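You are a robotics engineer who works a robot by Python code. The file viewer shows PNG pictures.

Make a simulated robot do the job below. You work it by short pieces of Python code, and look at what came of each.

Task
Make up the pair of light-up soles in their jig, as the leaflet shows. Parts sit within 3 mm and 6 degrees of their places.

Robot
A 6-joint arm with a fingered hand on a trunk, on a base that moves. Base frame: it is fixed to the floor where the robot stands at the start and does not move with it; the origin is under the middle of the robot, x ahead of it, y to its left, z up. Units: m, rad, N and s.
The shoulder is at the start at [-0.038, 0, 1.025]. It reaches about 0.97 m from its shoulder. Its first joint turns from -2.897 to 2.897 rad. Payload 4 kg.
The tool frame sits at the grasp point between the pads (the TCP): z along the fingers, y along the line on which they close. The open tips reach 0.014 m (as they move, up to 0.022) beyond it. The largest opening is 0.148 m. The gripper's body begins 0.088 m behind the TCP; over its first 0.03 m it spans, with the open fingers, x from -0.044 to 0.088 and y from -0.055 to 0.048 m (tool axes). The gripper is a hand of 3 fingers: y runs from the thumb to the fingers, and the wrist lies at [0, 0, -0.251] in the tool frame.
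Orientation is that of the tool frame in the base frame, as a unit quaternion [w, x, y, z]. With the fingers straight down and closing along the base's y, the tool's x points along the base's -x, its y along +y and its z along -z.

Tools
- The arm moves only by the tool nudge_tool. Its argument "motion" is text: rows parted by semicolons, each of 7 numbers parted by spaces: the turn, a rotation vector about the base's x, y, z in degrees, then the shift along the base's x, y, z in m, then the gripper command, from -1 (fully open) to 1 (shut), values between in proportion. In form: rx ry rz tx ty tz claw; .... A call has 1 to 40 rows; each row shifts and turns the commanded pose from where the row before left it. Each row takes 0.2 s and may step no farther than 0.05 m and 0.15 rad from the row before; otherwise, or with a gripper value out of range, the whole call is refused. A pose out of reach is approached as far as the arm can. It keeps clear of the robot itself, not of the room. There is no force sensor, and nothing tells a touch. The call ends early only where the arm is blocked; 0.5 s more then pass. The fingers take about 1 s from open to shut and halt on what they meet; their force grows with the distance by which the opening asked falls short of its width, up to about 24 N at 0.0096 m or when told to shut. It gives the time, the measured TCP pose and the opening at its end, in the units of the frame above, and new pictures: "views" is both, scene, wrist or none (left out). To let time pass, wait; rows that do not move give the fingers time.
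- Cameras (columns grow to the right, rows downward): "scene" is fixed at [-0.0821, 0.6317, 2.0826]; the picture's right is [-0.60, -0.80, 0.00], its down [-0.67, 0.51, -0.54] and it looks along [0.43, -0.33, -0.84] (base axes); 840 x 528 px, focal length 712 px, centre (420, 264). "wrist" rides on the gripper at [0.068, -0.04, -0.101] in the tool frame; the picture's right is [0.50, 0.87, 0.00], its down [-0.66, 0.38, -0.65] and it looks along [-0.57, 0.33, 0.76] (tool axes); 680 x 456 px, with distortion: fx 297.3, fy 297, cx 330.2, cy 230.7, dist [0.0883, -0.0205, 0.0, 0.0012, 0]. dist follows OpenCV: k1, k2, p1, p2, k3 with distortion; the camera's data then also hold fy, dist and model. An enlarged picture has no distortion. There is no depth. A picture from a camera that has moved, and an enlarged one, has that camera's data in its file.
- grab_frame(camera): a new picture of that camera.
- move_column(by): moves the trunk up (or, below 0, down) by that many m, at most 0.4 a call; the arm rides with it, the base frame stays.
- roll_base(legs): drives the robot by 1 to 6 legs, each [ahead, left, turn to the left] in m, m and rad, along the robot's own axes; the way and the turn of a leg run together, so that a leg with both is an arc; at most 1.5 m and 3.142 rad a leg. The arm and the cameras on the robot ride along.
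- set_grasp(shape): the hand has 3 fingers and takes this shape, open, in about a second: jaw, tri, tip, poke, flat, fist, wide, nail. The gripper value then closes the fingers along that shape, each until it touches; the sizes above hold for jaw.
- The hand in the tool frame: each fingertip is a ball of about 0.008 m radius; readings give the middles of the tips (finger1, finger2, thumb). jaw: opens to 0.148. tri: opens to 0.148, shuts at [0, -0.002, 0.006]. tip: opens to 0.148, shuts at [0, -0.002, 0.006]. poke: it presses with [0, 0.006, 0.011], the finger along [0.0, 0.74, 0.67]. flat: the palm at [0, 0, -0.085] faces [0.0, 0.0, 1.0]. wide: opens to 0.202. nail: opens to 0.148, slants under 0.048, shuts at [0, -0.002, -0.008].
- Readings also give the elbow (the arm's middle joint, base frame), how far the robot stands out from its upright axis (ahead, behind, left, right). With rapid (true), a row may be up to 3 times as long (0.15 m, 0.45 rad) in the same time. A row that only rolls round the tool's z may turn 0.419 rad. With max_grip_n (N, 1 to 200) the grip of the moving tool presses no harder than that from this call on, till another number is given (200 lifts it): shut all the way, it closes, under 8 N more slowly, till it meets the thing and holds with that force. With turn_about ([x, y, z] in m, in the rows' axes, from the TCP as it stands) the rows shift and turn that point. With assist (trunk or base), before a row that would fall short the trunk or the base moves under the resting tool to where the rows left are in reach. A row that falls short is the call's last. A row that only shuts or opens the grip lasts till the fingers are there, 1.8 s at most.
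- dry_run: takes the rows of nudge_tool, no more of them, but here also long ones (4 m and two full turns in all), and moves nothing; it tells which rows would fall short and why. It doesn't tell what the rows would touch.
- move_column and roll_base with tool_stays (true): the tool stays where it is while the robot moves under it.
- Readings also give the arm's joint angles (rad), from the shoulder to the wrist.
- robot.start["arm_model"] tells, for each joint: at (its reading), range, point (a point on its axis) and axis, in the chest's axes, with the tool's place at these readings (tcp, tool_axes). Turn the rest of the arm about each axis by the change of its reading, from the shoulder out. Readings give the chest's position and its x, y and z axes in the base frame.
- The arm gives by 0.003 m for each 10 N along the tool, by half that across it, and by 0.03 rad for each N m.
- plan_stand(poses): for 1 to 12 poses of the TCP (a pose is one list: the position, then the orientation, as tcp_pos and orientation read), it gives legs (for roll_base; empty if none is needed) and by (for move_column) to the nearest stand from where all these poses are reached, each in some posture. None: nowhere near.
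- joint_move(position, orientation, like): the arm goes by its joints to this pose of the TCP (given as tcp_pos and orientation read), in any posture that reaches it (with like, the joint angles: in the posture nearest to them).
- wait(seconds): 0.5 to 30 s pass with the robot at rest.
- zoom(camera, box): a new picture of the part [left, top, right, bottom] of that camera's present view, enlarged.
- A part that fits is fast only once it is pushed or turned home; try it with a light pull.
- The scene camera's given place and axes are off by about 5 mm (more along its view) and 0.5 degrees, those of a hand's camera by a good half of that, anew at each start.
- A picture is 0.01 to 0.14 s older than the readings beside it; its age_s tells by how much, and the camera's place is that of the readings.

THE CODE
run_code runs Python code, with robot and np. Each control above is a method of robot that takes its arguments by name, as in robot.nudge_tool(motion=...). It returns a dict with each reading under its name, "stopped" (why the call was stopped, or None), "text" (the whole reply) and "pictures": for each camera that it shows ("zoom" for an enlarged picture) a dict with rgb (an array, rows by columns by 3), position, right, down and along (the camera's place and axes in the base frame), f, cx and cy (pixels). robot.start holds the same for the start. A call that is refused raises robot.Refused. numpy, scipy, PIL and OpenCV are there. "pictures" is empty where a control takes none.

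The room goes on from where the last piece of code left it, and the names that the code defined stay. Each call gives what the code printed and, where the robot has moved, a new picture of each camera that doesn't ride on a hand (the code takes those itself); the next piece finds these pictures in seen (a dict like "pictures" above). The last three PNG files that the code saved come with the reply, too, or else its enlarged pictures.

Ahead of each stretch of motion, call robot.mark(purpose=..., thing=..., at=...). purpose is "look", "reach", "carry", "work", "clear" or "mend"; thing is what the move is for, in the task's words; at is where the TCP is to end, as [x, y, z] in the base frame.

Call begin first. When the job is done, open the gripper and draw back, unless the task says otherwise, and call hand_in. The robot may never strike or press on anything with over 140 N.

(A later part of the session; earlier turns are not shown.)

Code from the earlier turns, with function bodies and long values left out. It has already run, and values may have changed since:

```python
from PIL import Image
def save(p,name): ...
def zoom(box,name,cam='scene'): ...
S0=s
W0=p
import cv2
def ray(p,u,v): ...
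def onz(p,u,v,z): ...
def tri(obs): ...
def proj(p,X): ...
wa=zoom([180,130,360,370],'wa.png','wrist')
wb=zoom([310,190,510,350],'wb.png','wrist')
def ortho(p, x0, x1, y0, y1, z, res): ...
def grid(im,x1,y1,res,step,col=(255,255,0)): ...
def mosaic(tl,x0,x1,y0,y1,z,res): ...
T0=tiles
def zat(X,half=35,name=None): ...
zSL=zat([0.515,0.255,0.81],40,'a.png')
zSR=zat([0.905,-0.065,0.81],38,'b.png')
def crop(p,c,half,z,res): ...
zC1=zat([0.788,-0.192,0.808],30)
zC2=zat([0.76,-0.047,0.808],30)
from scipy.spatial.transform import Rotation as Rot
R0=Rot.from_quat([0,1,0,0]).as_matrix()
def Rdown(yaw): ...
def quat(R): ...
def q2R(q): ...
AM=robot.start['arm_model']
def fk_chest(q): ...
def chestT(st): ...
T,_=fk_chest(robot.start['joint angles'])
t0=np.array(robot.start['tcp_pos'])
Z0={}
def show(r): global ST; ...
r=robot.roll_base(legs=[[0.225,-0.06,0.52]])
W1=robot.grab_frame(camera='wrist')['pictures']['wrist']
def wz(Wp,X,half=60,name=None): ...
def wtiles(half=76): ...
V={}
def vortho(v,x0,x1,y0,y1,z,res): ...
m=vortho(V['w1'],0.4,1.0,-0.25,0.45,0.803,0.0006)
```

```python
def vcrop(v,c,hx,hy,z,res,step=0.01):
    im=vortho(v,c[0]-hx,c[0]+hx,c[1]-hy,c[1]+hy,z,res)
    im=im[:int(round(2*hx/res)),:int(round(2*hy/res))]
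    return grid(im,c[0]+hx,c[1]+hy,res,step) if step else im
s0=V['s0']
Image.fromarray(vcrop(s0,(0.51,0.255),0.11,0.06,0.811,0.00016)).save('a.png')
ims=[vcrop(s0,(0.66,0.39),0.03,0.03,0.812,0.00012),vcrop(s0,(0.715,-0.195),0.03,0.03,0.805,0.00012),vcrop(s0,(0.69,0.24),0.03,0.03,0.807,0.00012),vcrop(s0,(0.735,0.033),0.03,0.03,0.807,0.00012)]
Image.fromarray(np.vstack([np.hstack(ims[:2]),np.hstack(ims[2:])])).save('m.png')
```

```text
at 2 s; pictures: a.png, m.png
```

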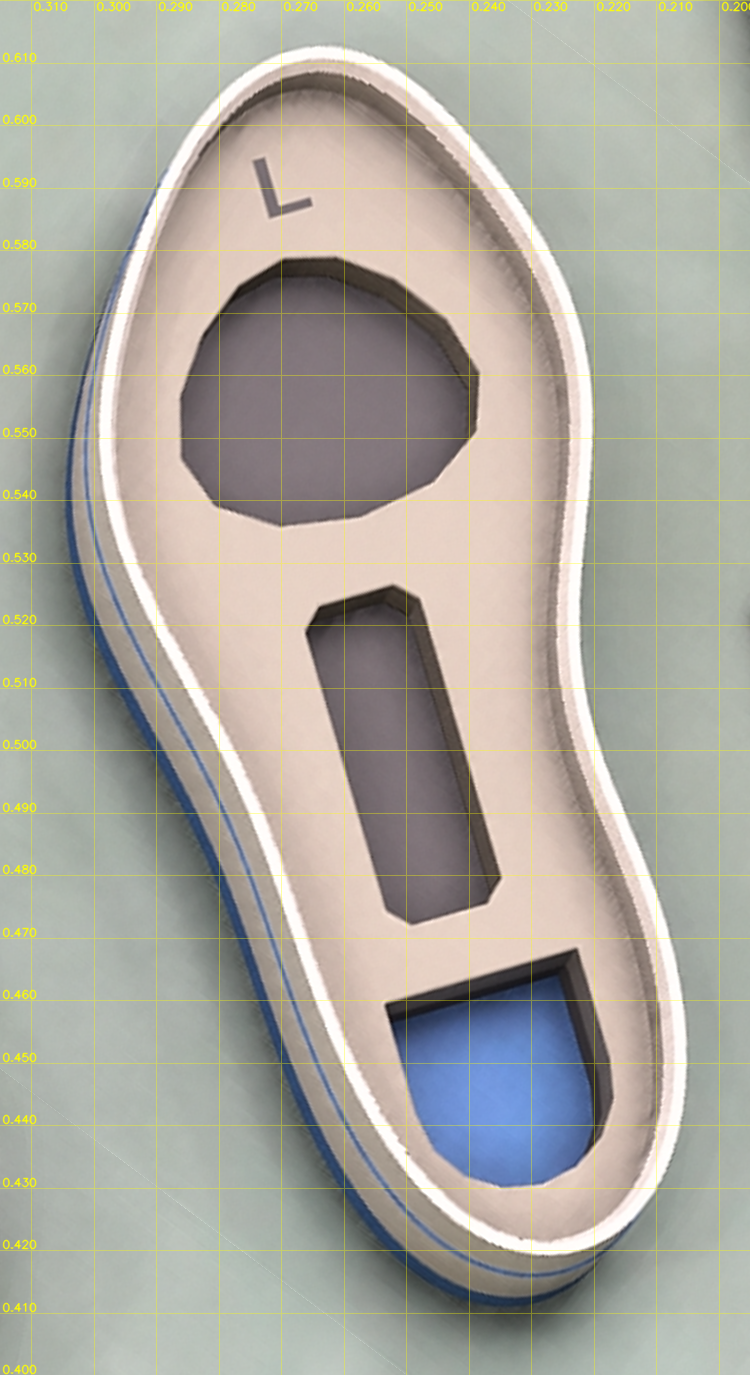

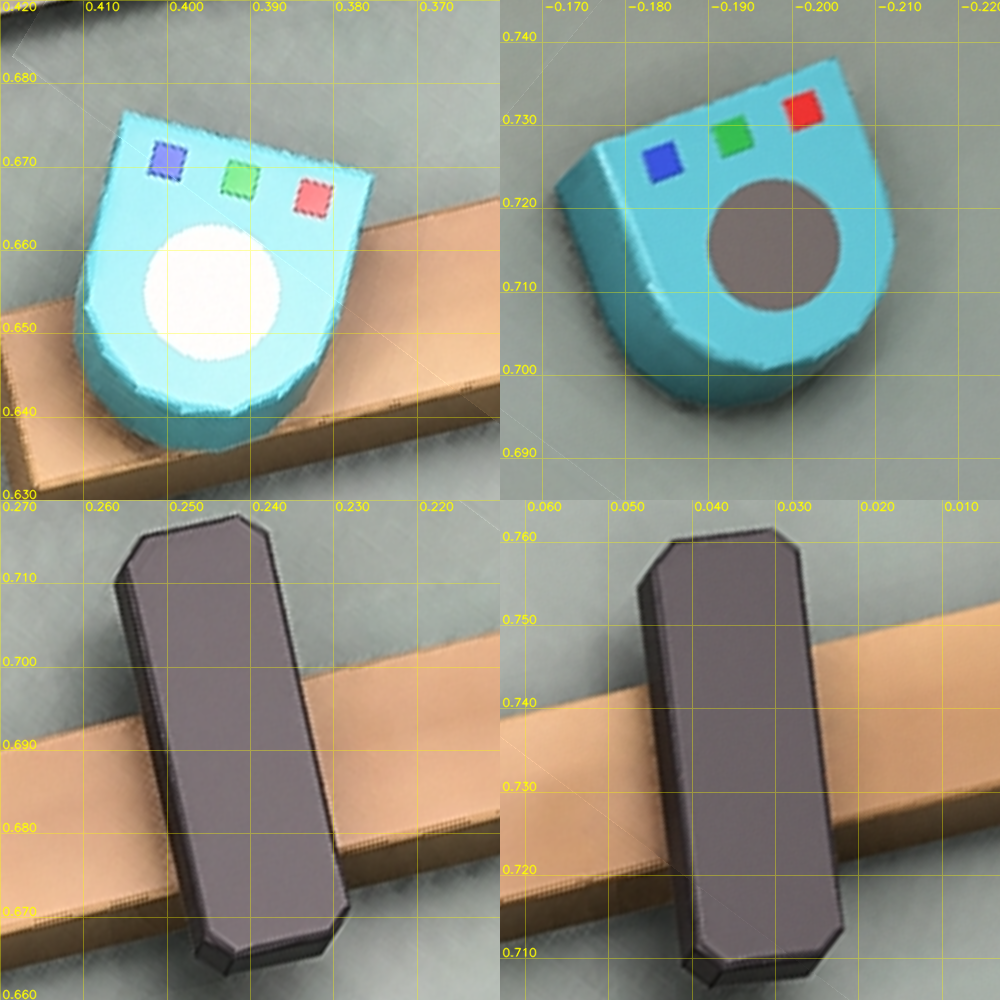

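```python
from scipy import ndimage as ndi
from scipy.optimize import least_squares
from scipy.interpolate import splprep, splev
def px2w(pts,c,hx,hy,res):
    pts=np.array(pts,float);return np.stack([c[0]+hx-pts[:,1]*res,c[1]+hy-pts[:,0]*res],1)
cS=((0.51,0.255),0.11,0.06,0.00016)
pk_sh=px2w([(319,606),(394,585),(420,599),(501,878),(487,903),(412,924),(386,910),(306,632)],*cS)
pk_cu=px2w([(284,258),(337,257),(394,279),(447,318),(479,374),(476,431),(434,482),(360,517),(281,526),(215,506),(181,457),(181,398),(202,337),(236,287)],*cS)
pk_mo=px2w([(385,1003),(578,947),(611,1062),(612,1101),(600,1139),(578,1168),(544,1185),(505,1186),(467,1175),(438,1152),(418,1118)],*cS)
o=pk_sh.mean(0);d=(pk_sh[[0,1,2,7]].mean(0)-pk_sh[[3,4,5,6]].mean(0));th=np.arctan2(d[1],d[0]);print(o,np.degrees(th))
def R2(a):return np.array([[np.cos(a),-np.sin(a)],[np.sin(a),np.cos(a)]])
loc=lambda P:(P-o)@R2(th)
for P in(pk_sh,pk_cu,pk_mo):print((loc(P)*1000).round(1).tolist())
im=vcrop(s0,cS[0],0.11,0.06,0.8165,0.00016,0)
g=im.min(2)
mask=(g>236).astype(np.uint8);mask=cv2.morphologyEx(mask,cv2.MORPH_CLOSE,np.ones((5,5),np.uint8))
cs,h=cv2.findContours(mask,cv2.RETR_CCOMP,cv2.CHAIN_APPROX_NONE)
cs=sorted(cs,key=cv2.contourArea)[::-1][:2];print([cv2.contourArea(c) for c in cs])
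v=im.copy();cv2.drawContours(v,cs,-1,(255,0,0),1);Image.fromarray(v).save('a.png')
Image.fromarray(vcrop(s0,(0.553,0.06),0.15,0.145,0.809,0.00025)).save('m.png')
```

```text
[0.4993 0.2505] 16.217778428155263
[[26.6, 6.3], [26.5, -6.2], [23.2, -9.5], [-23.3, -9.5], [-26.5, -6.3], [-26.4, 6.2], [-23.1, 9.6], [23.2, 9.4]]
[[81.6, -3.9], [79.4, -12.1], [73.5, -19.9], [65.1, -26.3], [55.1, -28.7], [46.5, -25.7], [40.5, -16.9], [38.4, -4.0], [40.6, 8.5], [46.6, 17.8], [55.7, 20.8], [64.7, 18.2], [73.1, 12.2], [79.3, 4.8]]
[[-37.3, 13.9], [-37.4, -18.3], [-56.5, -18.2], [-62.5, -16.6], [-67.9, -13.1], [-71.3, -8.4], [-72.4, -2.4], [-70.8, 3.6], [-67.4, 9.0], [-62.6, 12.4], [-56.5, 14.0]]
[439875.0, 412975.5]
at 2 s; pictures: a.png, m.png
```

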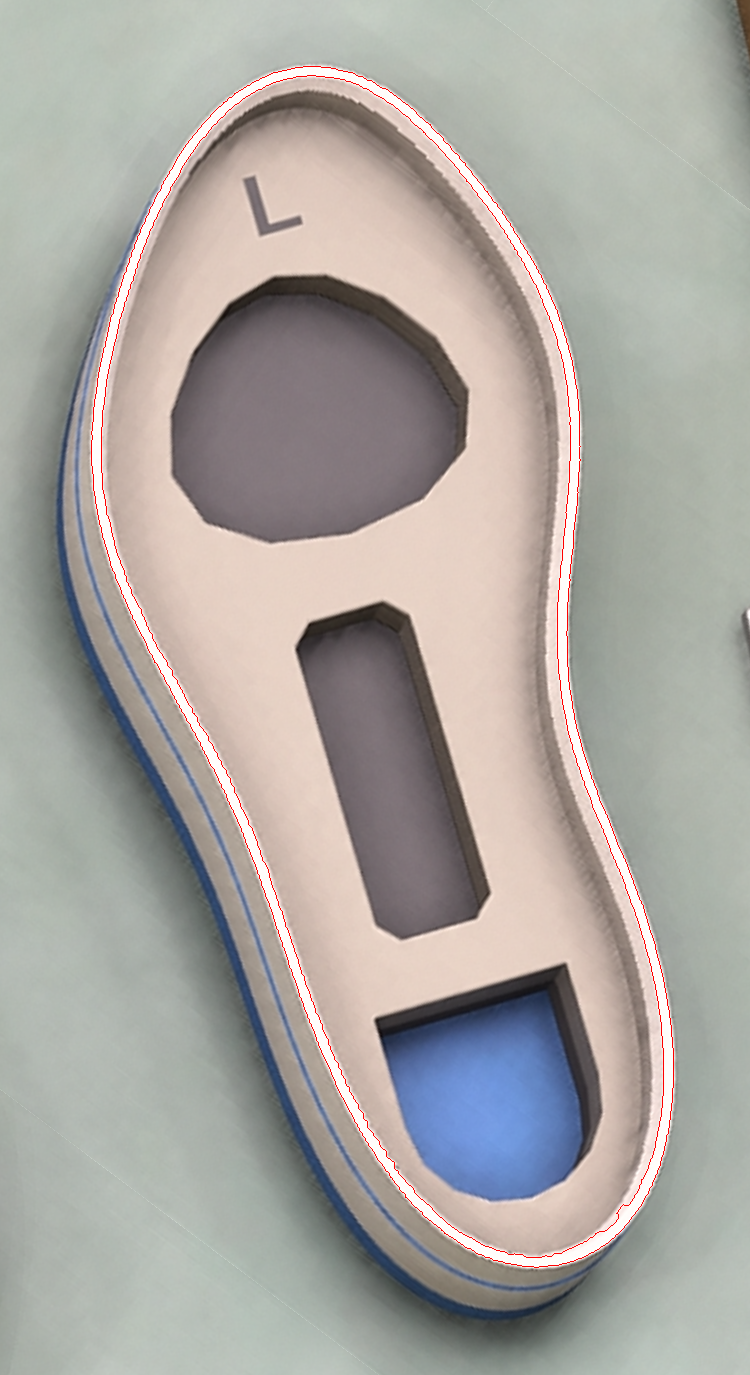

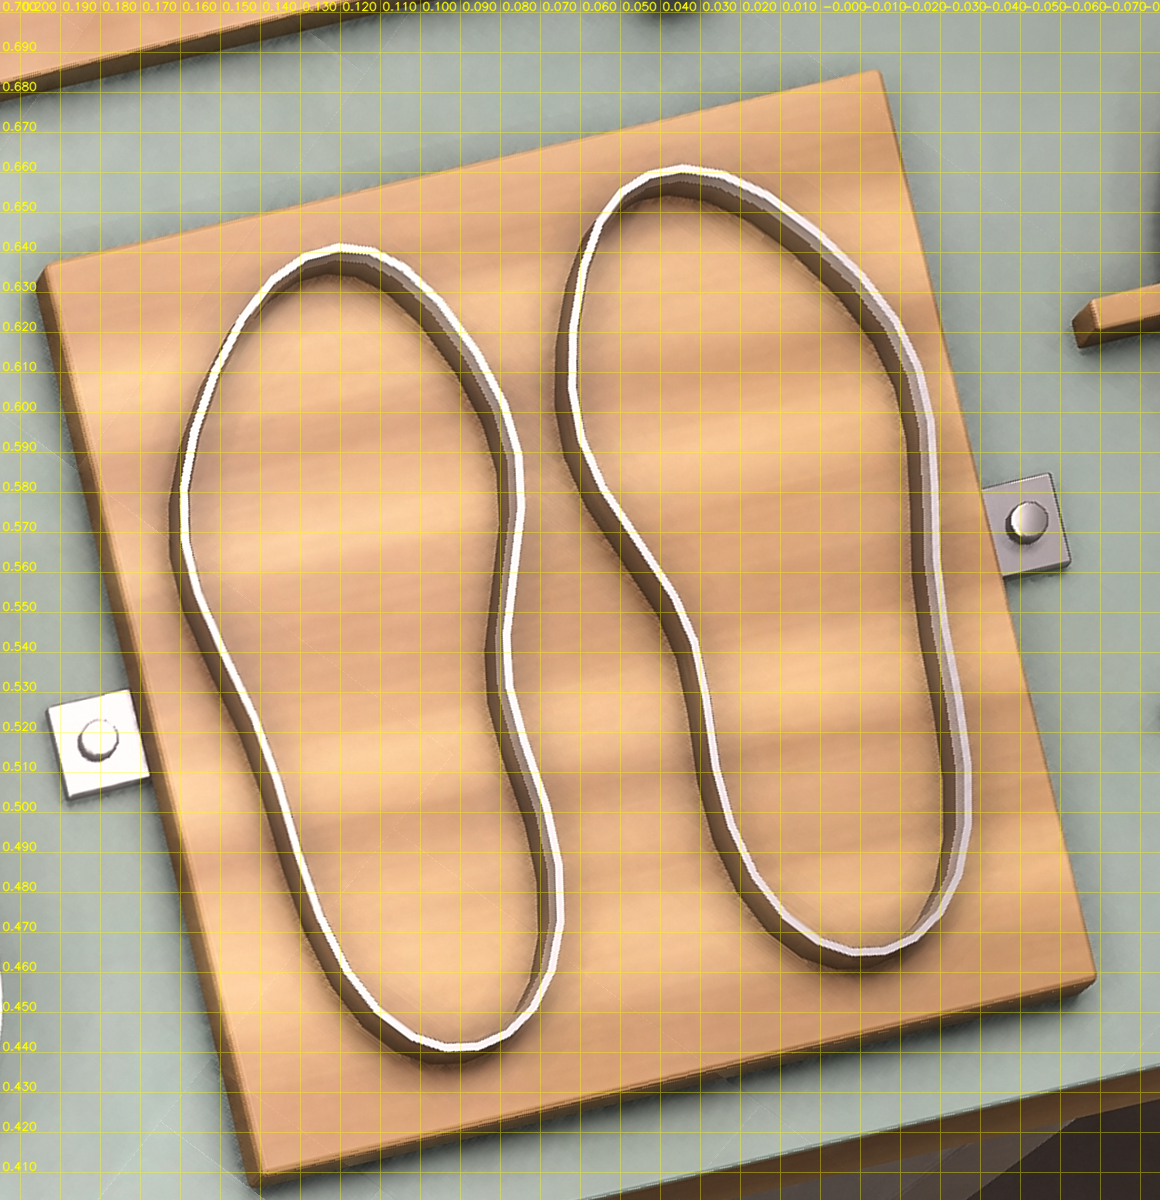

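```python
from scipy.spatial import cKDTree
def ccw(P):
    P=np.array(P,float);a=np.sum(P[:,0]*np.roll(P[:,1],-1)-P[:,1]*np.roll(P[:,0],-1));return P if a>0 else P[::-1]
def resamp(P,n,s=0):
    P=np.vstack([P,P[:1]]);tck,u=splprep(P.T,s=s,per=1);Q=np.array(splev(np.linspace(0,1,2000),tck)).T
    L=np.r_[0,np.cumsum(np.linalg.norm(np.diff(Q,axis=0),axis=1))];t=np.linspace(0,L[-1],n,endpoint=False)
    return np.stack([np.interp(t,L,Q[:,0]),np.interp(t,L,Q[:,1])],1)
A=cs[0][:,0,:].astype(float);B=cs[1][:,0,:].astype(float)
mid=(A+B[cKDTree(B).query(A)[1]])/2
rimL=ccw(resamp(loc(px2w(mid[::12],*cS)),200,s=len(mid[::12])*(0.00008)**2))
print(rimL.min(0),rimL.max(0))
def normals(P):
    t=np.roll(P,-1,0)-np.roll(P,1,0);t/=np.linalg.norm(t,axis=1)[:,None];return np.stack([t[:,1],-t[:,0]],1)
def sym(h,y0=0):
    h=np.array(h,float)/1000; o_=[(x,y) for x,y in h]+[(x,-y) for x,y in h[::-1] if y>1e-6]
    return ccw(np.array(o_)+[0,y0])
PK_SH=sym([(26.55,6.25),(23.2,9.5),(-23.2,9.5),(-26.55,6.25)])
PK_CU=sym([(81.6,0),(79.35,8.45),(73.3,16.05),(64.9,22.25),(55.4,24.75),(46.55,21.75),(40.55,12.7),(38.4,0)],-0.00395)
PK_MO=sym([(-37.35,16.1),(-56.5,16.1),(-62.55,14.6),(-67.7,11.2),(-71.1,6.1),(-72.4,0)],-0.00215)
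def shrink(P,d):
    n=len(P);out=[]
    for i in range(n):
        a,b,c=P[i-1],P[i],P[(i+1)%n]
        t1=(b-a)/np.linalg.norm(b-a);t2=(c-b)/np.linalg.norm(c-b)
        n1=np.array([t1[1],-t1[0]]);n2=np.array([t2[1],-t2[0]])
        out.append(b-d*(n1+n2)/(1+n1@n2))
    return np.array(out)
def samp_poly(P,z,kind,step=0.0015,marg=0.001,tag=''):
    pts=[];ns=[]
    for i in range(len(P)):
        a,b=P[i],P[(i+1)%len(P)];L=np.linalg.norm(b-a);t=(b-a)/L
        k=max(1,int((L-2*marg)/step))
        for s in (np.arange(k)+0.5)/k:
            pts.append(np.r_[a+t*(marg+s*(L-2*marg)),z]);ns.append([t[1],-t[0],0])
    return dict(p=np.array(pts),n=np.array(ns),kind=kind,tag=tag,poly=np.c_[P,np.full(len(P),z)])
def samp_curve(P,z,kind,tag=''):
    return dict(p=np.c_[P,np.full(len(P),z)],n=np.c_[normals(P),np.zeros(len(P))],kind=kind,tag=tag,poly=np.c_[P,np.full(len(P),z)])
mir=lambda P:ccw(P*[1,-1])
def sole_model(side):
    f=(lambda P:P) if side=='L' else mir
    return [samp_poly(f(PK_SH),0,'out',tag='pksh'),samp_poly(f(PK_CU),0,'out',tag='pkcu'),samp_poly(f(PK_MO),0,'out',tag='pkmo')]
C_CU=np.array([0.0585,-0.00395]);C_MO=np.array([-0.0550,-0.00215])
M={'soleL':sole_model('L'),'soleR':sole_model('R'),
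   'cush':[samp_poly(shrink(PK_CU-C_CU,0.0006),0,'in',tag='cu')],
   'shank':[samp_poly(shrink(PK_SH,0.0006),0,'in',tag='sh')],
   'mod':[samp_poly(shrink(PK_MO-C_MO,0.0006),0,'in',tag='mo')],
   'fenL':[samp_curve(rimL+normals(rimL)*0.0035,0,'ridge',tag='fen')],
   'fenR':[samp_curve(mir(rimL+normals(rimL)*0.0035),0,'ridge',tag='fen')],
   'rimL':[samp_curve(rimL,0,'ridge',tag='rim')],'rimR':[samp_curve(mir(rimL),0,'ridge',tag='rim')]}
CAL={'scene':np.zeros(6),'wrist':np.zeros(6)}
def kindof(v): return 'wrist' if 'st' in v else 'scene'
def campose(v,cal=None,dv=None):
    p=v['full'];cal=CAL[kindof(v)] if cal is None else cal
    Rc=np.stack([p['right'],p['down'],p['along']],1);U,_,Vt=np.linalg.svd(Rc);Rc=U@Vt
    pos=np.array(p['position'])+Rc@cal[3:];Rc=Rc@Rot.from_rotvec(cal[:3]).as_matrix()
    if dv is None: dv=v.get('dv')
    if dv is not None:
        pos=pos+dv[3:];Rc=Rot.from_rotvec(dv[:3]).as_matrix()@Rc
    return pos,Rc
def sample(v,P):
    pos,Rc=campose(v);c=(P.reshape(-1,3)-pos)@Rc
    ok=c[:,2]>0.01;x=c[:,0]/np.where(ok,c[:,2],1);y=c[:,1]/np.where(ok,c[:,2],1)
    out=np.zeros((len(x),3),np.float32);got=np.zeros(len(x),bool)
    return x,y,ok,out,got
def tile_uv(t,x,y):
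    if t.get('dist') is not None and np.any(t['dist']):
        k1,k2,p1,p2,k3=t['dist'];r2=x*x+y*y;k=1+k1*r2+k2*r2*r2
        bad=r2>2.2
        x,y=x*k+2*p1*x*y+p2*(r2+2*x*x),y*k+p1*(r2+2*y*y)+2*p2*x*y
        x=np.where(bad,99,x)
    return t['cx']+t['f']*x,t['cy']+t.get('fy',t['f'])*y
def sample_rows(v,P):
    # P: (n,m,3); each row is taken from a single tile where possible
    n,m=P.shape[:2];x,y,ok,_,_=sample(v,P);x=x.reshape(n,m);y=y.reshape(n,m);ok=ok.reshape(n,m).all(1)
    out=np.zeros((n,m,3),np.float32);got=np.zeros(n,bool)
    for t in sorted(v['tiles'],key=lambda t:-t['f']):
        u,w=tile_uv(t,x,y);H,W=t['rgb'].shape[:2]
        k=((u>3)&(u<W-3)&(w>3)&(w<H-3)).all(1)&ok&~got
        if k.any():
            out[k]=cv2.remap(t['rgb'].astype(np.float32),(u[k]-0.5).astype(np.float32),(w[k]-0.5).astype(np.float32),cv2.INTER_LINEAR);got|=k
    return out,got
def vimg(v,T,hx,hy,res):
    # rectified picture in the plane z=0 of pose T; up=+x, left=+y
    xs=hx-(np.arange(int(round(2*hx/res)))+0.5)*res;ys=hy-(np.arange(int(round(2*hy/res)))+0.5)*res
    X,Y=np.meshgrid(xs,ys,indexing='ij');P=np.stack([X,Y,0*X],-1)@T[:3,:3].T+T[:3,3]
    x,y,ok,_,_=sample(v,P);x=x.reshape(X.shape);y=y.reshape(X.shape);ok=ok.reshape(X.shape)
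    out=np.zeros(X.shape+(3,),np.uint8)
    for t in [v['full']]+sorted(v['tiles'],key=lambda t:t['f']):
        u,w=tile_uv(t,x,y);H,W=t['rgb'].shape[:2];k=(u>1)&(u<W-1)&(w>1)&(w<H-1)&ok
        if k.any(): out[k]=cv2.remap(t['rgb'],(u-0.5).astype(np.float32),(w-0.5).astype(np.float32),cv2.INTER_CUBIC)[k]
    return out
def P2T(p):
    p=list(p)+[0]*(6-len(p));T=np.eye(4);T[:3,:3]=Rot.from_euler('ZYX',p[3:6],degrees=True).as_matrix();T[:3,3]=p[:3];return T
def T2P(T): return np.r_[T[:3,3],Rot.from_matrix(T[:3,:3]).as_euler('ZYX',degrees=True)]
OFF={}
def detect(v,model,pose,w=0.002,thr=12,keep=None):
    T=P2T(pose);res=[];pos,Rc=campose(v)
    for c in model:
        off=OFF.get((c['tag'],kindof(v)),0)
        p=(c['p']+off*c['n'])@T[:3,:3].T+T[:3,3];n=c['n']@T[:3,:3].T;t=np.cross(T[:3,2],n)
        ds=0.00005;s=np.arange(-w-0.0006,w+0.0006+1e-9,ds)
        sg=-1 if c['kind']=='out' else 1
        prof=0;good=np.ones(len(p),bool)
        for a in(-0.0004,0,0.0004):
            pr,g=sample_rows(v,p[:,None]+a*t[:,None]+sg*s[None,:,None]*n[:,None]);prof=prof+pr/3;good&=g
        for i in np.where(good)[0]:
            if keep is not None and not keep(c,i): continue
            pr=prof[i]
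            if c['kind']=='ridge':
                g=pr.min(1);val=ndi.gaussian_filter1d(g,6,mode='nearest');k=12+np.argmax(val[12:-12])
                if k<=12 or k>=len(s)-13: continue
                lo=max(val[:k].min(),val[k:].min())
                if val[k]-lo<25: continue
                g=ndi.gaussian_filter1d(g,2);h=val[k]-0.4*(val[k]-lo);a=k;b=k
                while a>0 and g[a]>h:a-=1
                while b<len(s)-1 and g[b]>h:b+=1
                if a==0 or b==len(s)-1 or (b-a)*ds>0.0035: continue
                e=(s[a]+s[b])/2
            else:
                gr=np.linalg.norm(ndi.gaussian_filter1d(pr,3,axis=0,order=1,mode='nearest'),axis=1)*10
                gi=gr[12:-12];mx=gi.max()
                if mx<thr: continue
                pk=[k for k in range(12,len(s)-12) if gr[k]>=gr[k-1] and gr[k]>gr[k+1] and gr[k]>max(thr,0.35*mx)]
                if not pk: continue
                k=pk[0];e=s[k]+ds*0.5*(gr[k-1]-gr[k+1])/(gr[k-1]-2*gr[k]+gr[k+1]-1e-9)
            X=p[i]+sg*e*n[i];cc=(X-pos)@Rc
            res.append((cc[0]/cc[2],cc[1]/cc[2],*c['p'][i],*c['n'][i],c['tag']))
    if not res: return None
    return dict(xy=np.array([r[:2] for r in res]),p=np.array([r[2:5] for r in res]),n=np.array([r[5:8] for r in res]),tag=np.array([r[8] for r in res]))
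def resid(v,D,pose,cal=None,dv=None,off=None):
    off=OFF if off is None else off
    T=P2T(pose);pos,Rc=campose(v,cal,dv);d=np.c_[D['xy'],np.ones(len(D['xy']))]@Rc.T@T[:3,:3];o=(pos-T[:3,3])@T[:3,:3]
    X=o+d*((D['p'][:,2]-o[2])/d[:,2])[:,None]
    r=((X-D['p'])*D['n']).sum(1)
    for tg in set(D['tag']): r=r-(D['tag']==tg)*off.get((tg,kindof(v)),0)
    return r
def fit(views,model,pose,free=(0,1,3),ws=(0.003,0.0015,0.001),keep=None,verb=True,thr=12):
    pose=np.array(list(pose)+[0]*(6-len(pose)),float);free=list(free);sc=np.array([.001,.001,.001,1,1,1])[free]
    for w in ws:
        Ds=[(v,detect(v,model,pose,w,thr,keep)) for v in views];Ds=[(v,D) for v,D in Ds if D is not None]
        if not Ds: print('no edges');return pose,[]
        p0=pose.copy()
        def f(x):
            p=p0.copy();p[free]+=x*sc;return np.concatenate([resid(v,D,p)*1000 for v,D in Ds]+[x*0.01])
        s=least_squares(f,np.zeros(len(free)),loss='cauchy',f_scale=max(0.15,w*150));pose[free]+=s.x*sc
    if verb: print(pose,[(len(D['xy']),int((abs(resid(v,D,pose))<0.0004).sum()),round(float(np.median(abs(resid(v,D,pose))))*1000,2)) for v,D in Ds])
    return pose,Ds
def overlay(v,model,pose,hx,hy,res,D=None,c0=(0,0)):
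    T=P2T(pose)@P2T([c0[0],c0[1],0]);im=vimg(v,T,hx,hy,res);pos,Rc=campose(v);o=(pos-T[:3,3])@T[:3,:3]
    for c in model:
        P=c['poly']-[c0[0],c0[1],0];P=o+(P-o)*((0-o[2])/(P[:,2]-o[2]))[:,None]
        q=np.stack([(hy-P[:,1])/res-0.5,(hx-P[:,0])/res-0.5],1)
        cv2.polylines(im,[(q*16).round().astype(np.int32)],True,(0,255,0),1,cv2.LINE_AA,4)
    return im
OB={}
w1=V['w1']
init={'soleL':('soleL',[0.4993,0.2505,0.811,16.2]),'soleR':('soleR',[0.8935,-0.0525,0.811,-68]),'c2':('cush',[0.7585,-0.0465,0.808,16.5]),'c1':('cush',[0.791,-0.193,0.808,-174]),
'shL':('shank',[0.692,0.2423,0.807,12.5]),'shR':('shank',[0.7355,0.0345,0.807,7]),'modL':('mod',[0.657,0.394,0.812,-14.6]),'modR':('mod',[0.717,-0.197,0.805,20]),
'fenL':('fenL',[0.5285,0.1165,0.809,13]),'fenR':('fenR',[0.553,0.007,0.809,13])}
ims=[]
for n,(m_,p) in init.items():
    print(n,end=' ');p,Ds=fit([s0],M[m_],p,ws=(0.005,0.003,0.0015,0.001) if 'fen' in n else (0.002,0.001,0.001));OB[n]=dict(m=m_,pose=p)
    print('   mean r',np.median(resid(s0,Ds[0][1],p))*1000)
Image.fromarray(np.hstack([overlay(s0,M[OB[n]['m']],OB[n]['pose'],0.12,0.05,0.00025,c0=(0.01,0)) for n in('soleL','soleR','fenL','fenR')])).save('a.png')
Image.fromarray(np.hstack([overlay(s0,M[OB[n]['m']],OB[n]['pose'],0.03,0.027,0.0002) for n in('c1','c2','shL','shR','modL','modR')])).save('m.png')
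```

```text
[-0.0844 -0.0428] [0.1099 0.0358]
soleL [ 0.4993  0.2506  0.811  16.1662  0.      0.    ] [(204, 204, 0.06)]
   mean r 0.038381053886523374
soleR [  0.8934  -0.0522   0.811  -66.848    0.       0.    ] [(204, 204, 0.08)]
   mean r 0.029601980853064327
c2 [ 0.7597 -0.0471  0.808  16.0378  0.      0.    ] [(70, 69, 0.06)]
   mean r -0.030740089186419052
c1 [   0.7901   -0.1932    0.808  -173.8255    0.        0.    ] [(70, 69, 0.05)]
   mean r -0.018160032968141445
shL [ 0.6925  0.2423  0.807  12.4605  0.      0.    ] [(59, 37, 0.07)]
   mean r -0.052889317972074426
shR [0.7361 0.0339 0.807  6.8368 0.     0.    ] [(62, 37, 0.07)]
   mean r -0.060878177159865224
modL [  0.6564   0.3941   0.812  -14.4263   0.       0.    ] [(55, 37, 0.18)]
   mean r -0.17802486658674913
modR [ 0.717  -0.1967  0.805  20.1597  0.      0.    ] [(55, 43, 0.1)]
   mean r -0.09875968727161843
fenL [ 0.5275  0.1089  0.809  13.2322  0.      0.    ] [(190, 127, 0.27)]
   mean r 0.2653234073996383
fenR [ 0.5526  0.0018  0.809  13.6505  0.      0.    ] [(197, 130, 0.25)]
   mean r 0.253192268853218
at 2 s; pictures: a.png, m.png
```

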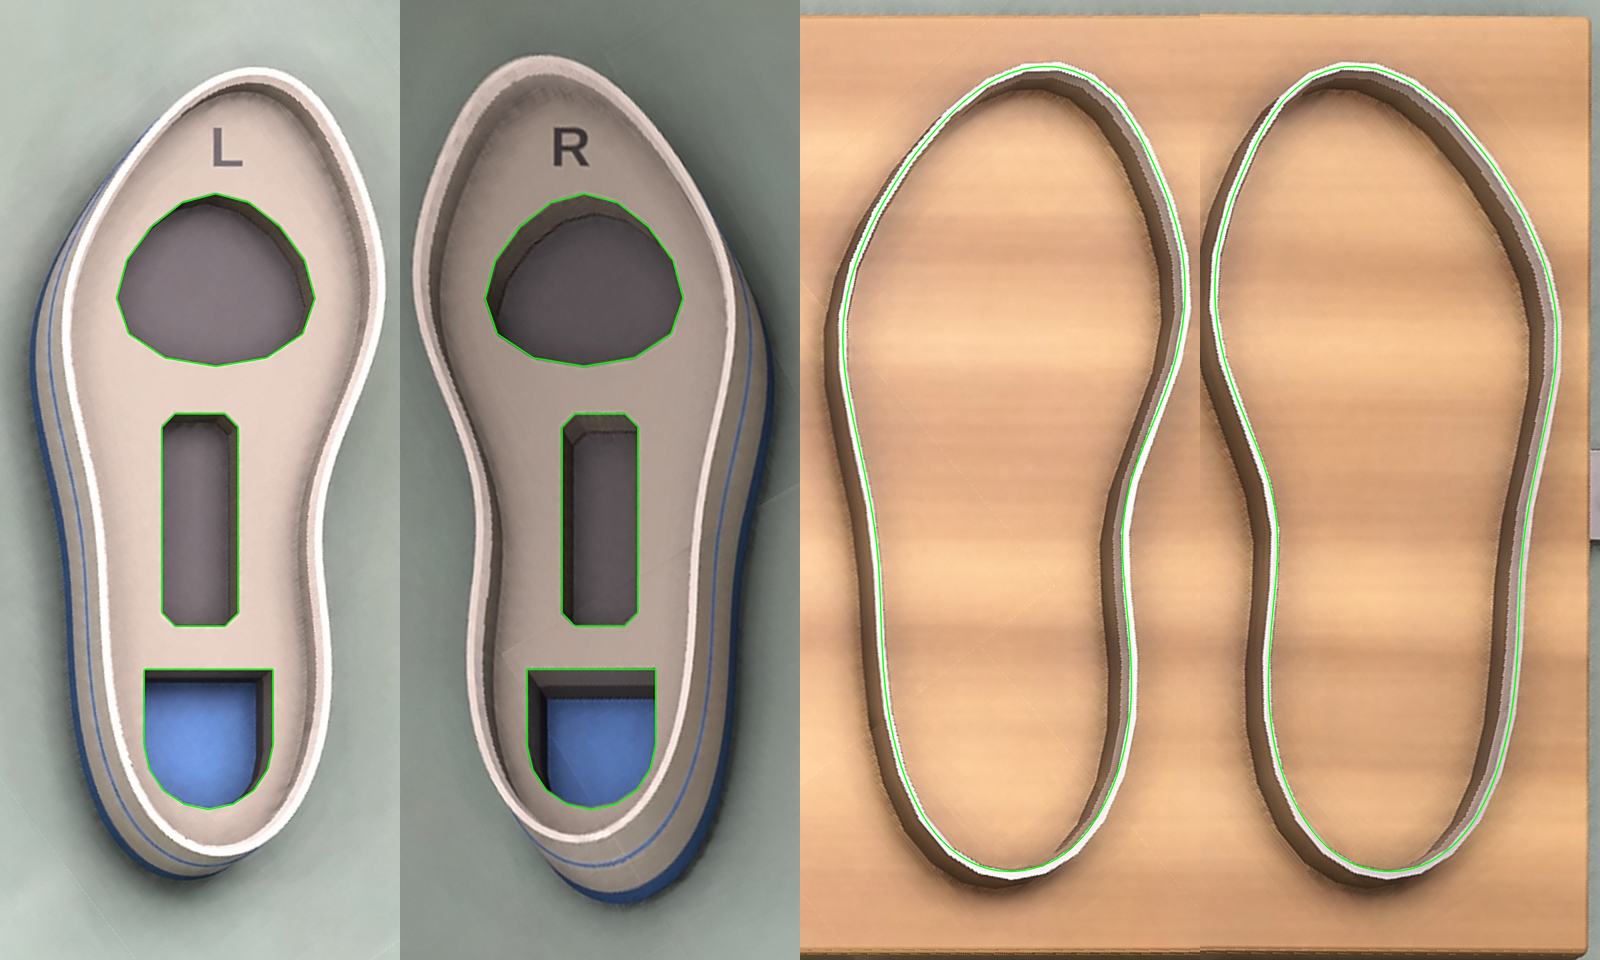

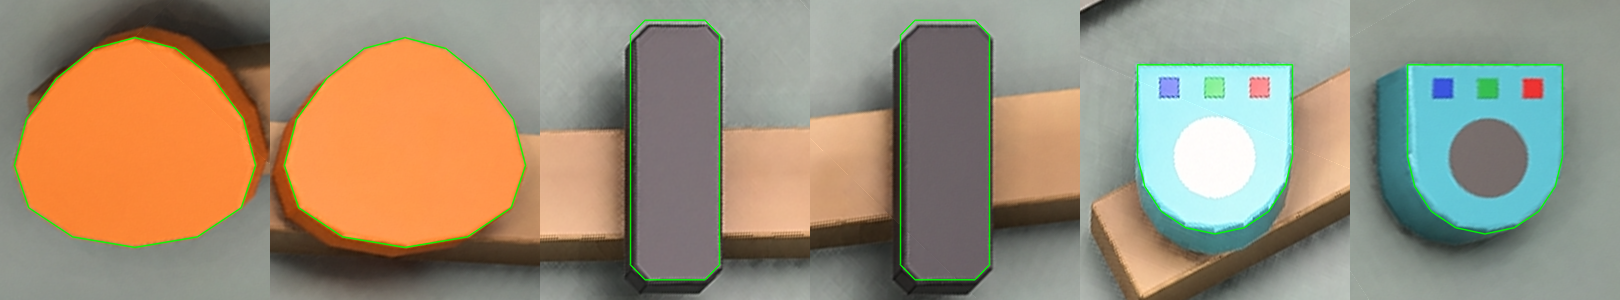

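```python
im=vimg(s0,P2T(OB['modR']['pose']),0.02,0.02,0.00005).astype(int)
def cen(mask):
    l,n=ndi.label(mask);k=np.argmax(ndi.sum(mask,l,range(1,n+1)))+1;yy,xx=np.nonzero(l==k)
    return np.array([0.02-(yy.mean()+.5)*5e-5,0.02-(xx.mean()+.5)*5e-5])*1000,np.sqrt(len(xx))*0.05
print(cen((im[...,0]>160)&(im[...,1]<120)),cen((im[...,2]-im[...,1]>60)),cen((im[...,1]-im[...,2]>45)&(im[...,0]<100)&(im[...,1]>160)),cen((im[...,0]>im[...,2]-25)&(np.hypot(*np.mgrid[-400:400,-400:400])<220)))
Image.fromarray(grid(im.astype(np.uint8),0.02,0.02,0.00005,0.005)).save('a.png')
def coarse(v,model,pose,rng=0.012,hx=None):
    P=np.vstack([c['p'] for c in model]);hx=abs(P[:,0]).max()+rng+0.002;hy=abs(P[:,1]).max()+rng+0.002;res=0.0003
    im=vimg(v,P2T(pose),hx,hy,res).astype(np.float32)
    if model[0]['kind']=='ridge':
        g=im.min(2);sc=np.clip(ndi.gaussian_filter(g,1.5)-ndi.gaussian_filter(g,6),0,40);gx=gy=None
    else:
        gx=ndi.gaussian_filter(im,(1.5,1.5,0),order=(1,0,0));gy=ndi.gaussian_filter(im,(1.5,1.5,0),order=(0,1,0))
    N=np.vstack([c['n'] for c in model]);k=int(rng/res);S=np.zeros((2*k+1,2*k+1))
    for p,n in zip(P,N):
        i=int((hx-p[0])/res);j=int((hy-p[1])/res);sl=(slice(i-k,i+k+1),slice(j-k,j+k+1))
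        S+=sc[sl] if gx is None else np.clip(np.linalg.norm(gx[sl]*n[0]+gy[sl]*n[1],axis=-1),0,12)
    a,b=np.unravel_index(S.argmax(),S.shape);d=np.array([-(a-k)*res,-(b-k)*res,0])
    out=np.array(list(pose)+[0]*(6-len(pose)),float);out[:3]+=P2T(pose)[:3,:3]@d;return out
```

```text
(array([12.31  , -9.5733]), np.float64(3.8977557645393848)) (array([12.3629,  8.4171]), np.float64(4.15571895103603)) (array([12.3397, -0.5639]), np.float64(3.924920381358073)) (array([-1.6444, -0.7026]), np.float64(13.723155613779216))
at 2 s; pictures: a.png
```

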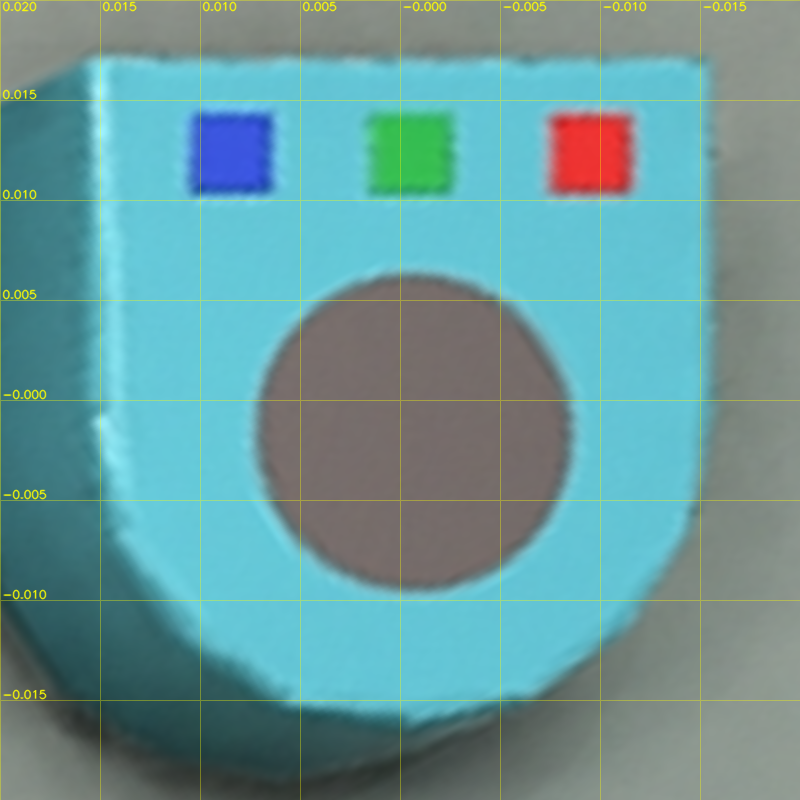

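```python
sq=lambda cx,cy,h:np.array([[cx+h,cy+h],[cx-h,cy+h],[cx-h,cy-h],[cx+h,cy-h]])
circ=lambda cx,cy,r,n:np.stack([cx+r*np.cos(np.arange(n)*2*np.pi/n),cy+r*np.sin(np.arange(n)*2*np.pi/n)],1)
M['modO']=M['mod']
M['mod']=[samp_poly(sq(0.01205,y,0.002),0.0002,'in',step=0.0007,marg=0.0009,tag='led') for y in(-0.009,0,0.009)]+[samp_curve(circ(-0.00195,0,0.00785,36),0.0003,'in',tag='disc')]
OFF.update({('sh','scene'):-0.0005,('sh','wrist'):-0.0005,('fen','scene'):0.0003,('fen','wrist'):0.0003})
for n in('modL','modR','shL','shR'):
    OB[n]['pose'],_=fit([s0],M[OB[n]['m']],OB[n]['pose'],ws=(0.0012,0.001))
OBS=[]  # (view name, object name, detections)
for n in OB:
    OBS.append(('s0',n,detect(s0,M[OB[n]['m']],OB[n]['pose'],0.001)))
def addobs(vn,names,rng=0.012,show=True,minin=25):
    ims=[]
    for n in names:
        m_=M[OB[n]['m']];print(vn,n,end=' ')
        p=coarse(V[vn],m_,OB[n]['pose'],rng) if rng else OB[n]['pose']
        p,Ds=fit([V[vn]],m_,p,ws=(0.0015,0.0012))
        if Ds:
            D=Ds[0][1];k=abs(resid(V[vn],D,p))<0.0008
            if k.sum()>=minin:
                OBS[:]=[o for o in OBS if o[:2]!=(vn,n)];OBS.append((vn,n,{a:b[k] for a,b in D.items()}))
        big=OB[n]['m'][:3] in('sol','fen','ins','rim')
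        im=overlay(V[vn],m_,p,0.12 if big else 0.03,0.05 if big else 0.03,0.0005 if big else 0.0003,c0=(0.01,0) if big else (0,0))
        ims.append(np.pad(im,((0,480-im.shape[0]),(0,0),(0,0))))
    return np.hstack(ims)
i1=addobs('w1',['soleL','soleR','fenL','fenR','c1','c2','shL','shR','modL'])
i0=addobs('w0',['soleR','fenL','fenR','c1','c2','modR'])
Image.fromarray(i1).save('a.png');Image.fromarray(i0).save('b.png')
```

```text
[  0.6569   0.3943   0.812  -14.9171   0.       0.    ] [(72, 55, 0.2)]
[ 0.7173 -0.1971  0.805  20.1851  0.      0.    ] [(72, 72, 0.06)]
[ 0.6918  0.2415  0.807  12.6079  0.      0.    ] [(74, 67, 0.15)]
[0.7357 0.0333 0.807  6.9619 0.     0.    ] [(74, 65, 0.13)]
w1 soleL [ 0.5062  0.2503  0.811  15.9677  0.      0.    ] [(158, 146, 0.1)]
w1 soleR [  0.9005  -0.0533   0.811  -66.6993   0.       0.    ] [(121, 115, 0.1)]
w1 fenL [ 0.5322  0.1132  0.809  13.0402  0.      0.    ] [(176, 132, 0.17)]
w1 fenR [ 0.5574  0.0058  0.809  13.2569  0.      0.    ] [(178, 135, 0.23)]
w1 c1 [   0.7968   -0.1925    0.808  -173.5165    0.        0.    ] [(49, 49, 0.06)]
w1 c2 [ 0.7661 -0.0459  0.808  15.6766  0.      0.    ] [(70, 70, 0.09)]
w1 shL [ 0.698   0.2447  0.807  11.613   0.      0.    ] [(74, 33, 0.46)]
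w1 shR [0.7415 0.0357 0.807  6.5856 0.     0.    ] [(74, 53, 0.11)]
w1 modL [  0.6627   0.3963   0.812  -14.8936   0.       0.    ] [(72, 66, 0.08)]
w0 soleR [  0.9003  -0.0557   0.811  -67.1648   0.       0.    ] [(197, 90, 0.43)]
w0 fenL [ 0.5362  0.1132  0.809  12.9027  0.      0.    ] [(144, 139, 0.15)]
w0 fenR [ 0.5614  0.0057  0.809  12.9145  0.      0.    ] [(167, 143, 0.18)]
w0 c1 [   0.7995   -0.1933    0.808  -177.9832    0.        0.    ] [(45, 25, 0.32)]
w0 c2 [ 0.7687 -0.047   0.808  16.0522  0.      0.    ] [(63, 45, 0.28)]
w0 modR [ 0.7245 -0.1994  0.805  19.1597  0.      0.    ] [(57, 40, 0.28)]
at 2 s; pictures: a.png, b.png
```

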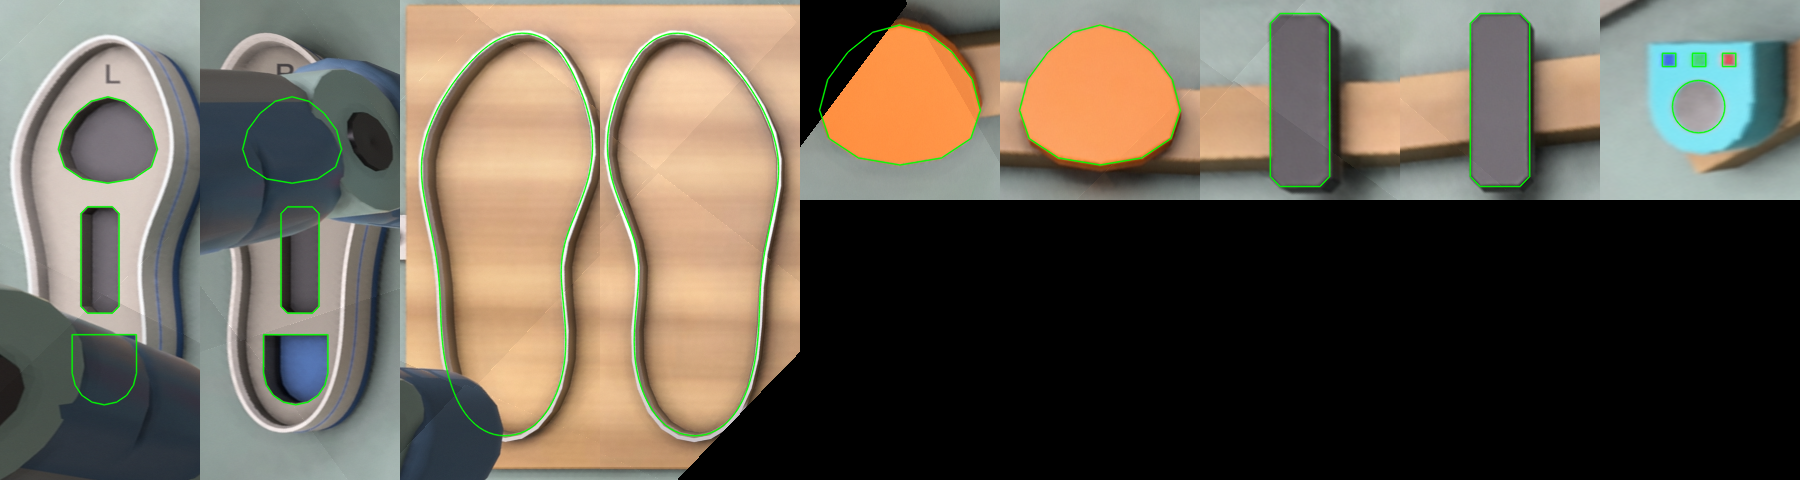

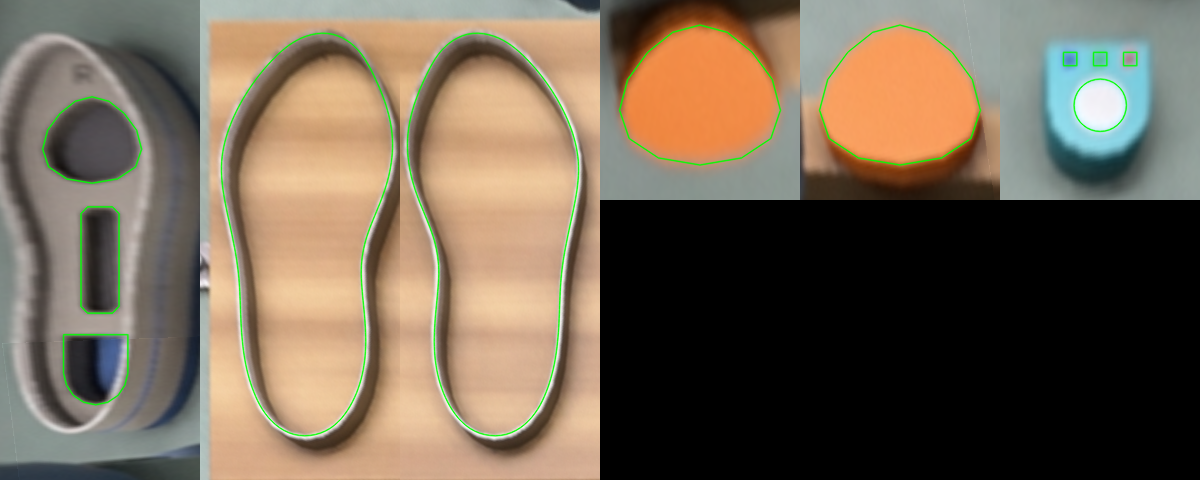

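```python
SC=[1.0]
ZSAME=[('soleL','soleR'),('fenL','fenR'),('c1','c2'),('shL','shR')]
def BA(verb=True,names=None):
    obs=[o for o in OBS if o[2] is not None]
    vn=sorted({o[0] for o in obs if kindof(V[o[0]])=='wrist'});on=sorted({o[1] for o in obs})
    sv=np.r_[[.001]*3,[.001]*3]
    x0=np.r_[CAL['scene']/sv,CAL['wrist']/sv,(SC[0]-1)*1000,np.concatenate([V[n].get('dv',np.zeros(6))/sv for n in vn]),np.concatenate([OB[n]['pose'][:4]*[1000,1000,1000,1] for n in on])]
    io={n:13+6*len(vn)+4*i for i,n in enumerate(on)};iv={n:13+6*i for i,n in enumerate(vn)}
    def pose(x,n): return np.r_[x[io[n]:io[n]+4]/[1000,1000,1000,1],OB[n]['pose'][4:]]
    def blk(x,o):
        v=V[o[0]];k=kindof(v);cal=(x[:6] if k=='scene' else x[6:12])*sv
        dv=x[iv[o[0]]:iv[o[0]]+6]*sv if k=='wrist' else np.zeros(6)
        D=dict(o[2]);D['p']=D['p']*(1+x[12]/1000)
        dist=np.linalg.norm(OB[o[1]]['pose'][:3]-v['full']['position'])
        sig=0.00012 if k=='scene' else max(0.0001,0.0005*dist)
        r=resid(v,D,pose(x,o[1]),cal,dv)/sig
        r=np.sign(r)*np.sqrt(2*np.log1p(r*r/2))
        return r*np.sqrt(min(1,12/len(r)))
    def pri(x):
        r=[x[:3]/6,x[3:6]/[4,4,8],x[6:9]/4,x[9:12]/2.5,[x[12]/5]]
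        for n in vn:
            s=V[n].get('sig',(1.0,0.3));r+= [x[iv[n]:iv[n]+3]/s[0],x[iv[n]+3:iv[n]+6]/s[1]]
        for a,b in ZSAME:
            if a in io and b in io: r.append([(x[io[a]+2]-x[io[b]+2])/0.15])
        for n in on: r.append((x[io[n]:io[n]+4]-x0[io[n]:io[n]+4])/30)
        return np.concatenate(r)
    def f(x): return np.concatenate([blk(x,o) for o in obs]+[pri(x)])
    def jac(x):
        rows=[]
        for o in obs:
            k=kindof(V[o[0]]);idx=list(range(0,6) if k=='scene' else list(range(6,12))+list(range(iv[o[0]],iv[o[0]]+6)))+[12]+list(range(io[o[1]],io[o[1]]+4))
            r0=blk(x,o);J=np.zeros((len(r0),len(x)))
            for i in idx:
                y=x.copy();y[i]+=1e-4;J[:,i]=(blk(y,o)-r0)/1e-4
            rows.append(J)
        r0=pri(x);J=np.zeros((len(r0),len(x)))
        for i in range(len(x)):
            y=x.copy();y[i]+=1e-4;J[:,i]=(pri(y)-r0)/1e-4
        return np.vstack(rows+[J])
    s=least_squares(f,x0,jac=jac,max_nfev=40);x=s.x
    C=np.sqrt(np.diag(np.linalg.inv(s.jac.T@s.jac)))
    CAL['scene']=x[:6]*sv;CAL['wrist']=x[6:12]*sv;SC[0]=1+x[12]/1000
    for n in vn: V[n]['dv']=x[iv[n]:iv[n]+6]*sv
    for n in on: OB[n]['pose']=pose(x,n)
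    if verb:
        print('cost',round(s.cost,1),'scene',x[:6].round(1),'wrist',x[6:12].round(2),'+-',C[6:12].round(2),'scale',x[12].round(1))
        for n in vn[-4:]: print(' ',n,x[iv[n]:iv[n]+6].round(2))
        for n in on:
            if names is None or n in names: print(' ',n,OB[n]['pose'][:4],C[io[n]:io[n]+4].round(2))
V['w0']['sig']=(2.5,1.0)
BA()
```

```text
cost 109.4 scene [ 4.4 -1.4  0.8 -1.4  1.6  6.5] wrist [-2.97  1.87 -1.3  -0.04 -0.46 -1.26] +- [1.33 1.94 2.07 2.02 2.13 2.12] scale -4.2
  w0 [ 0.21 -0.1   1.95 -0.32  0.01 -0.57]
  w1 [ 0.15 -0.07 -0.18  0.02 -0.    0.06]
  c1 [   0.7949   -0.1915    0.8121 -173.7158] [2.47 2.43 2.61 0.46]
  c2 [ 0.7644 -0.0459  0.812  16.1124] [2.26 2.2  2.61 0.49]
  fenL [ 0.5314  0.1104  0.8149 13.2027] [1.77 1.77 2.6  0.16]
  fenR [ 0.5564  0.0041  0.8148 13.3707] [1.87 1.87 2.6  0.16]
  modL [  0.6611   0.3937   0.8164 -14.6817] [1.99 2.03 2.62 0.48]
  modR [ 0.7241 -0.1971  0.8062 20.0423] [2.35 2.35 2.62 0.38]
  shL [ 0.6959  0.2421  0.8123 12.4426] [2.   1.98 2.61 0.26]
  shR [0.7396 0.0347 0.8122 6.8518] [2.15 2.09 2.61 0.25]
  soleL [ 0.5055  0.2502  0.8128 16.0647] [1.72 1.74 2.61 0.16]
  soleR [  0.8997  -0.0525   0.8128 -66.7593] [2.55 2.43 2.62 0.16]
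at 2 s; pictures: none, as the robot has not moved
```

```python
from matplotlib.path import Path as MPath
```

```text
Traceback (most recent call last):
  File "code21", line 2, in <module>
    from matplotlib.path import Path as MPath
ModuleNotFoundError: No module named 'matplotlib'
at 2 s; pictures: none, as the robot has not moved
```

```python
def sdist(P,q):
    a=P;b=np.roll(P,-1,0);d=b-a;t=np.clip(((q-a)*d).sum(1)/(d*d).sum(1),0,1);c=a+t[:,None]*d;L=np.linalg.norm(q-c,axis=1);i=L.argmin()
    s=-cv2.pointPolygonTest((P*1000).astype(np.float32),(float(q[0]*1000),float(q[1]*1000)),False) or 1
    return s*L[i],s*(q-c[i])/max(L[i],1e-9),c[i]
def fdirs(psi): # finger1, finger2, thumb directions in the plane for tool yaw psi (deg)
    return [np.array([np.cos(np.radians(psi+a)),np.sin(np.radians(psi+a))]) for a in(150,30,-90)]
def grasp3(P,cx,psi0,rb=0.008,r0=0.045,cy0=0):
    def f(x): return [sdist(P,np.array([cx,x[0]/1000])+x[1]/1000*d)[0]*1000-rb*1000 for d in fdirs(x[2])]
    s=least_squares(f,[cy0*1000,r0*1000,psi0]);x=s.x;c=np.array([cx,x[0]/1000])
    ang=[np.degrees(np.arccos(np.clip(sdist(P,c+x[1]/1000*d)[1]@d,-1,1))) for d in fdirs(x[2])]
    return c,x[1]/1000,x[2],np.round(ang),[((c+x[1]/1000*d)*1000).round() for d in fdirs(x[2])],round(s.cost,3)
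outL=rimL+normals(rimL)*0.0013;outR=mir(outL)
for nm,P in(('R',outR),('L',outL)):
  for cx in(-0.04,-0.03,-0.02,-0.01,0,0.01):
    print(nm,cx,grasp3(P,cx,0,cy0=0.012))
```

```text
R -0.04 (array([-0.04  ,  0.0093]), np.float64(0.04475222813319507), np.float64(7.404667874587024), array([29., 55., 11.]), [array([-81.,  26.]), array([-4., 36.]), array([-34., -35.])], np.float64(0.0))
R -0.03 (array([-0.03  ,  0.0116]), np.float64(0.04728747715067716), np.float64(4.803132308880582), array([39., 72.,  7.]), [array([-73.,  32.]), array([ 9., 39.]), array([-26., -35.])], np.float64(0.0))
R -0.02 (array([-0.02 ,  0.014]), np.float64(0.05014306880715247), np.float64(5.51705792369183), array([47., 77.,  9.]), [array([-66.,  35.]), array([21., 43.]), array([-15., -36.])], np.float64(0.0))
R -0.01 (array([-0.01  ,  0.0158]), np.float64(0.05316344380611624), np.float64(6.847187114468862), array([53., 72., 14.]), [array([-59.,  37.]), array([33., 48.]), array([ -4., -37.])], np.float64(0.0))
R 0 (array([0.    , 0.0166]), np.float64(0.05599389470436911), np.float64(7.601672315140629), array([60., 63., 19.]), [array([-52.,  38.]), array([44., 51.]), array([  7., -39.])], np.float64(0.0))
R 0.01 (array([0.01  , 0.0165]), np.float64(0.05810597004115605), np.float64(7.679099035131244), array([65., 53., 20.]), [array([-44.,  39.]), array([56., 52.]), array([ 18., -41.])], np.float64(0.0))
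L -0.04 (array([-0.04 ,  0.006]), np.float64(0.04531007364815498), np.float64(12.561936264033383), array([30., 54.,  8.]), [array([-83.,  20.]), array([-7., 37.]), array([-30., -38.])], np.float64(0.0))
L -0.03 (array([-0.03 ,  0.009]), np.float64(0.047158771758094235), np.float64(9.099891303937415), array([42., 62.,  4.]), [array([-74.,  26.]), array([ 7., 39.]), array([-23., -38.])], np.float64(0.0))
L -0.02 (array([-0.02  ,  0.0114]), np.float64(0.04854959503309869), np.float64(7.874570464089483), array([49., 64.,  3.]), [array([-65.,  30.]), array([18., 41.]), array([-13., -37.])], np.float64(0.0))
L -0.01 (array([-0.01  ,  0.0131]), np.float64(0.04996532820941229), np.float64(7.505300426096122), array([54., 62., 10.]), [array([-56.,  32.]), array([30., 43.]), array([ -3., -36.])], np.float64(0.0))
L 0 (array([0.    , 0.0136]), np.float64(0.0519507610066716), np.float64(7.155369365807031), array([59., 57., 22.]), [array([-48.,  34.]), array([41., 45.]), array([  6., -38.])], np.float64(0.0))
L 0.01 (array([0.01  , 0.0128]), np.float64(0.05403779502405946), np.float64(5.973265288642777), array([61., 46., 27.]), [array([-39.,  35.]), array([54., 44.]), array([ 16., -41.])], np.float64(0.0))
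at 2 s; pictures: none, as the robot has not moved
```

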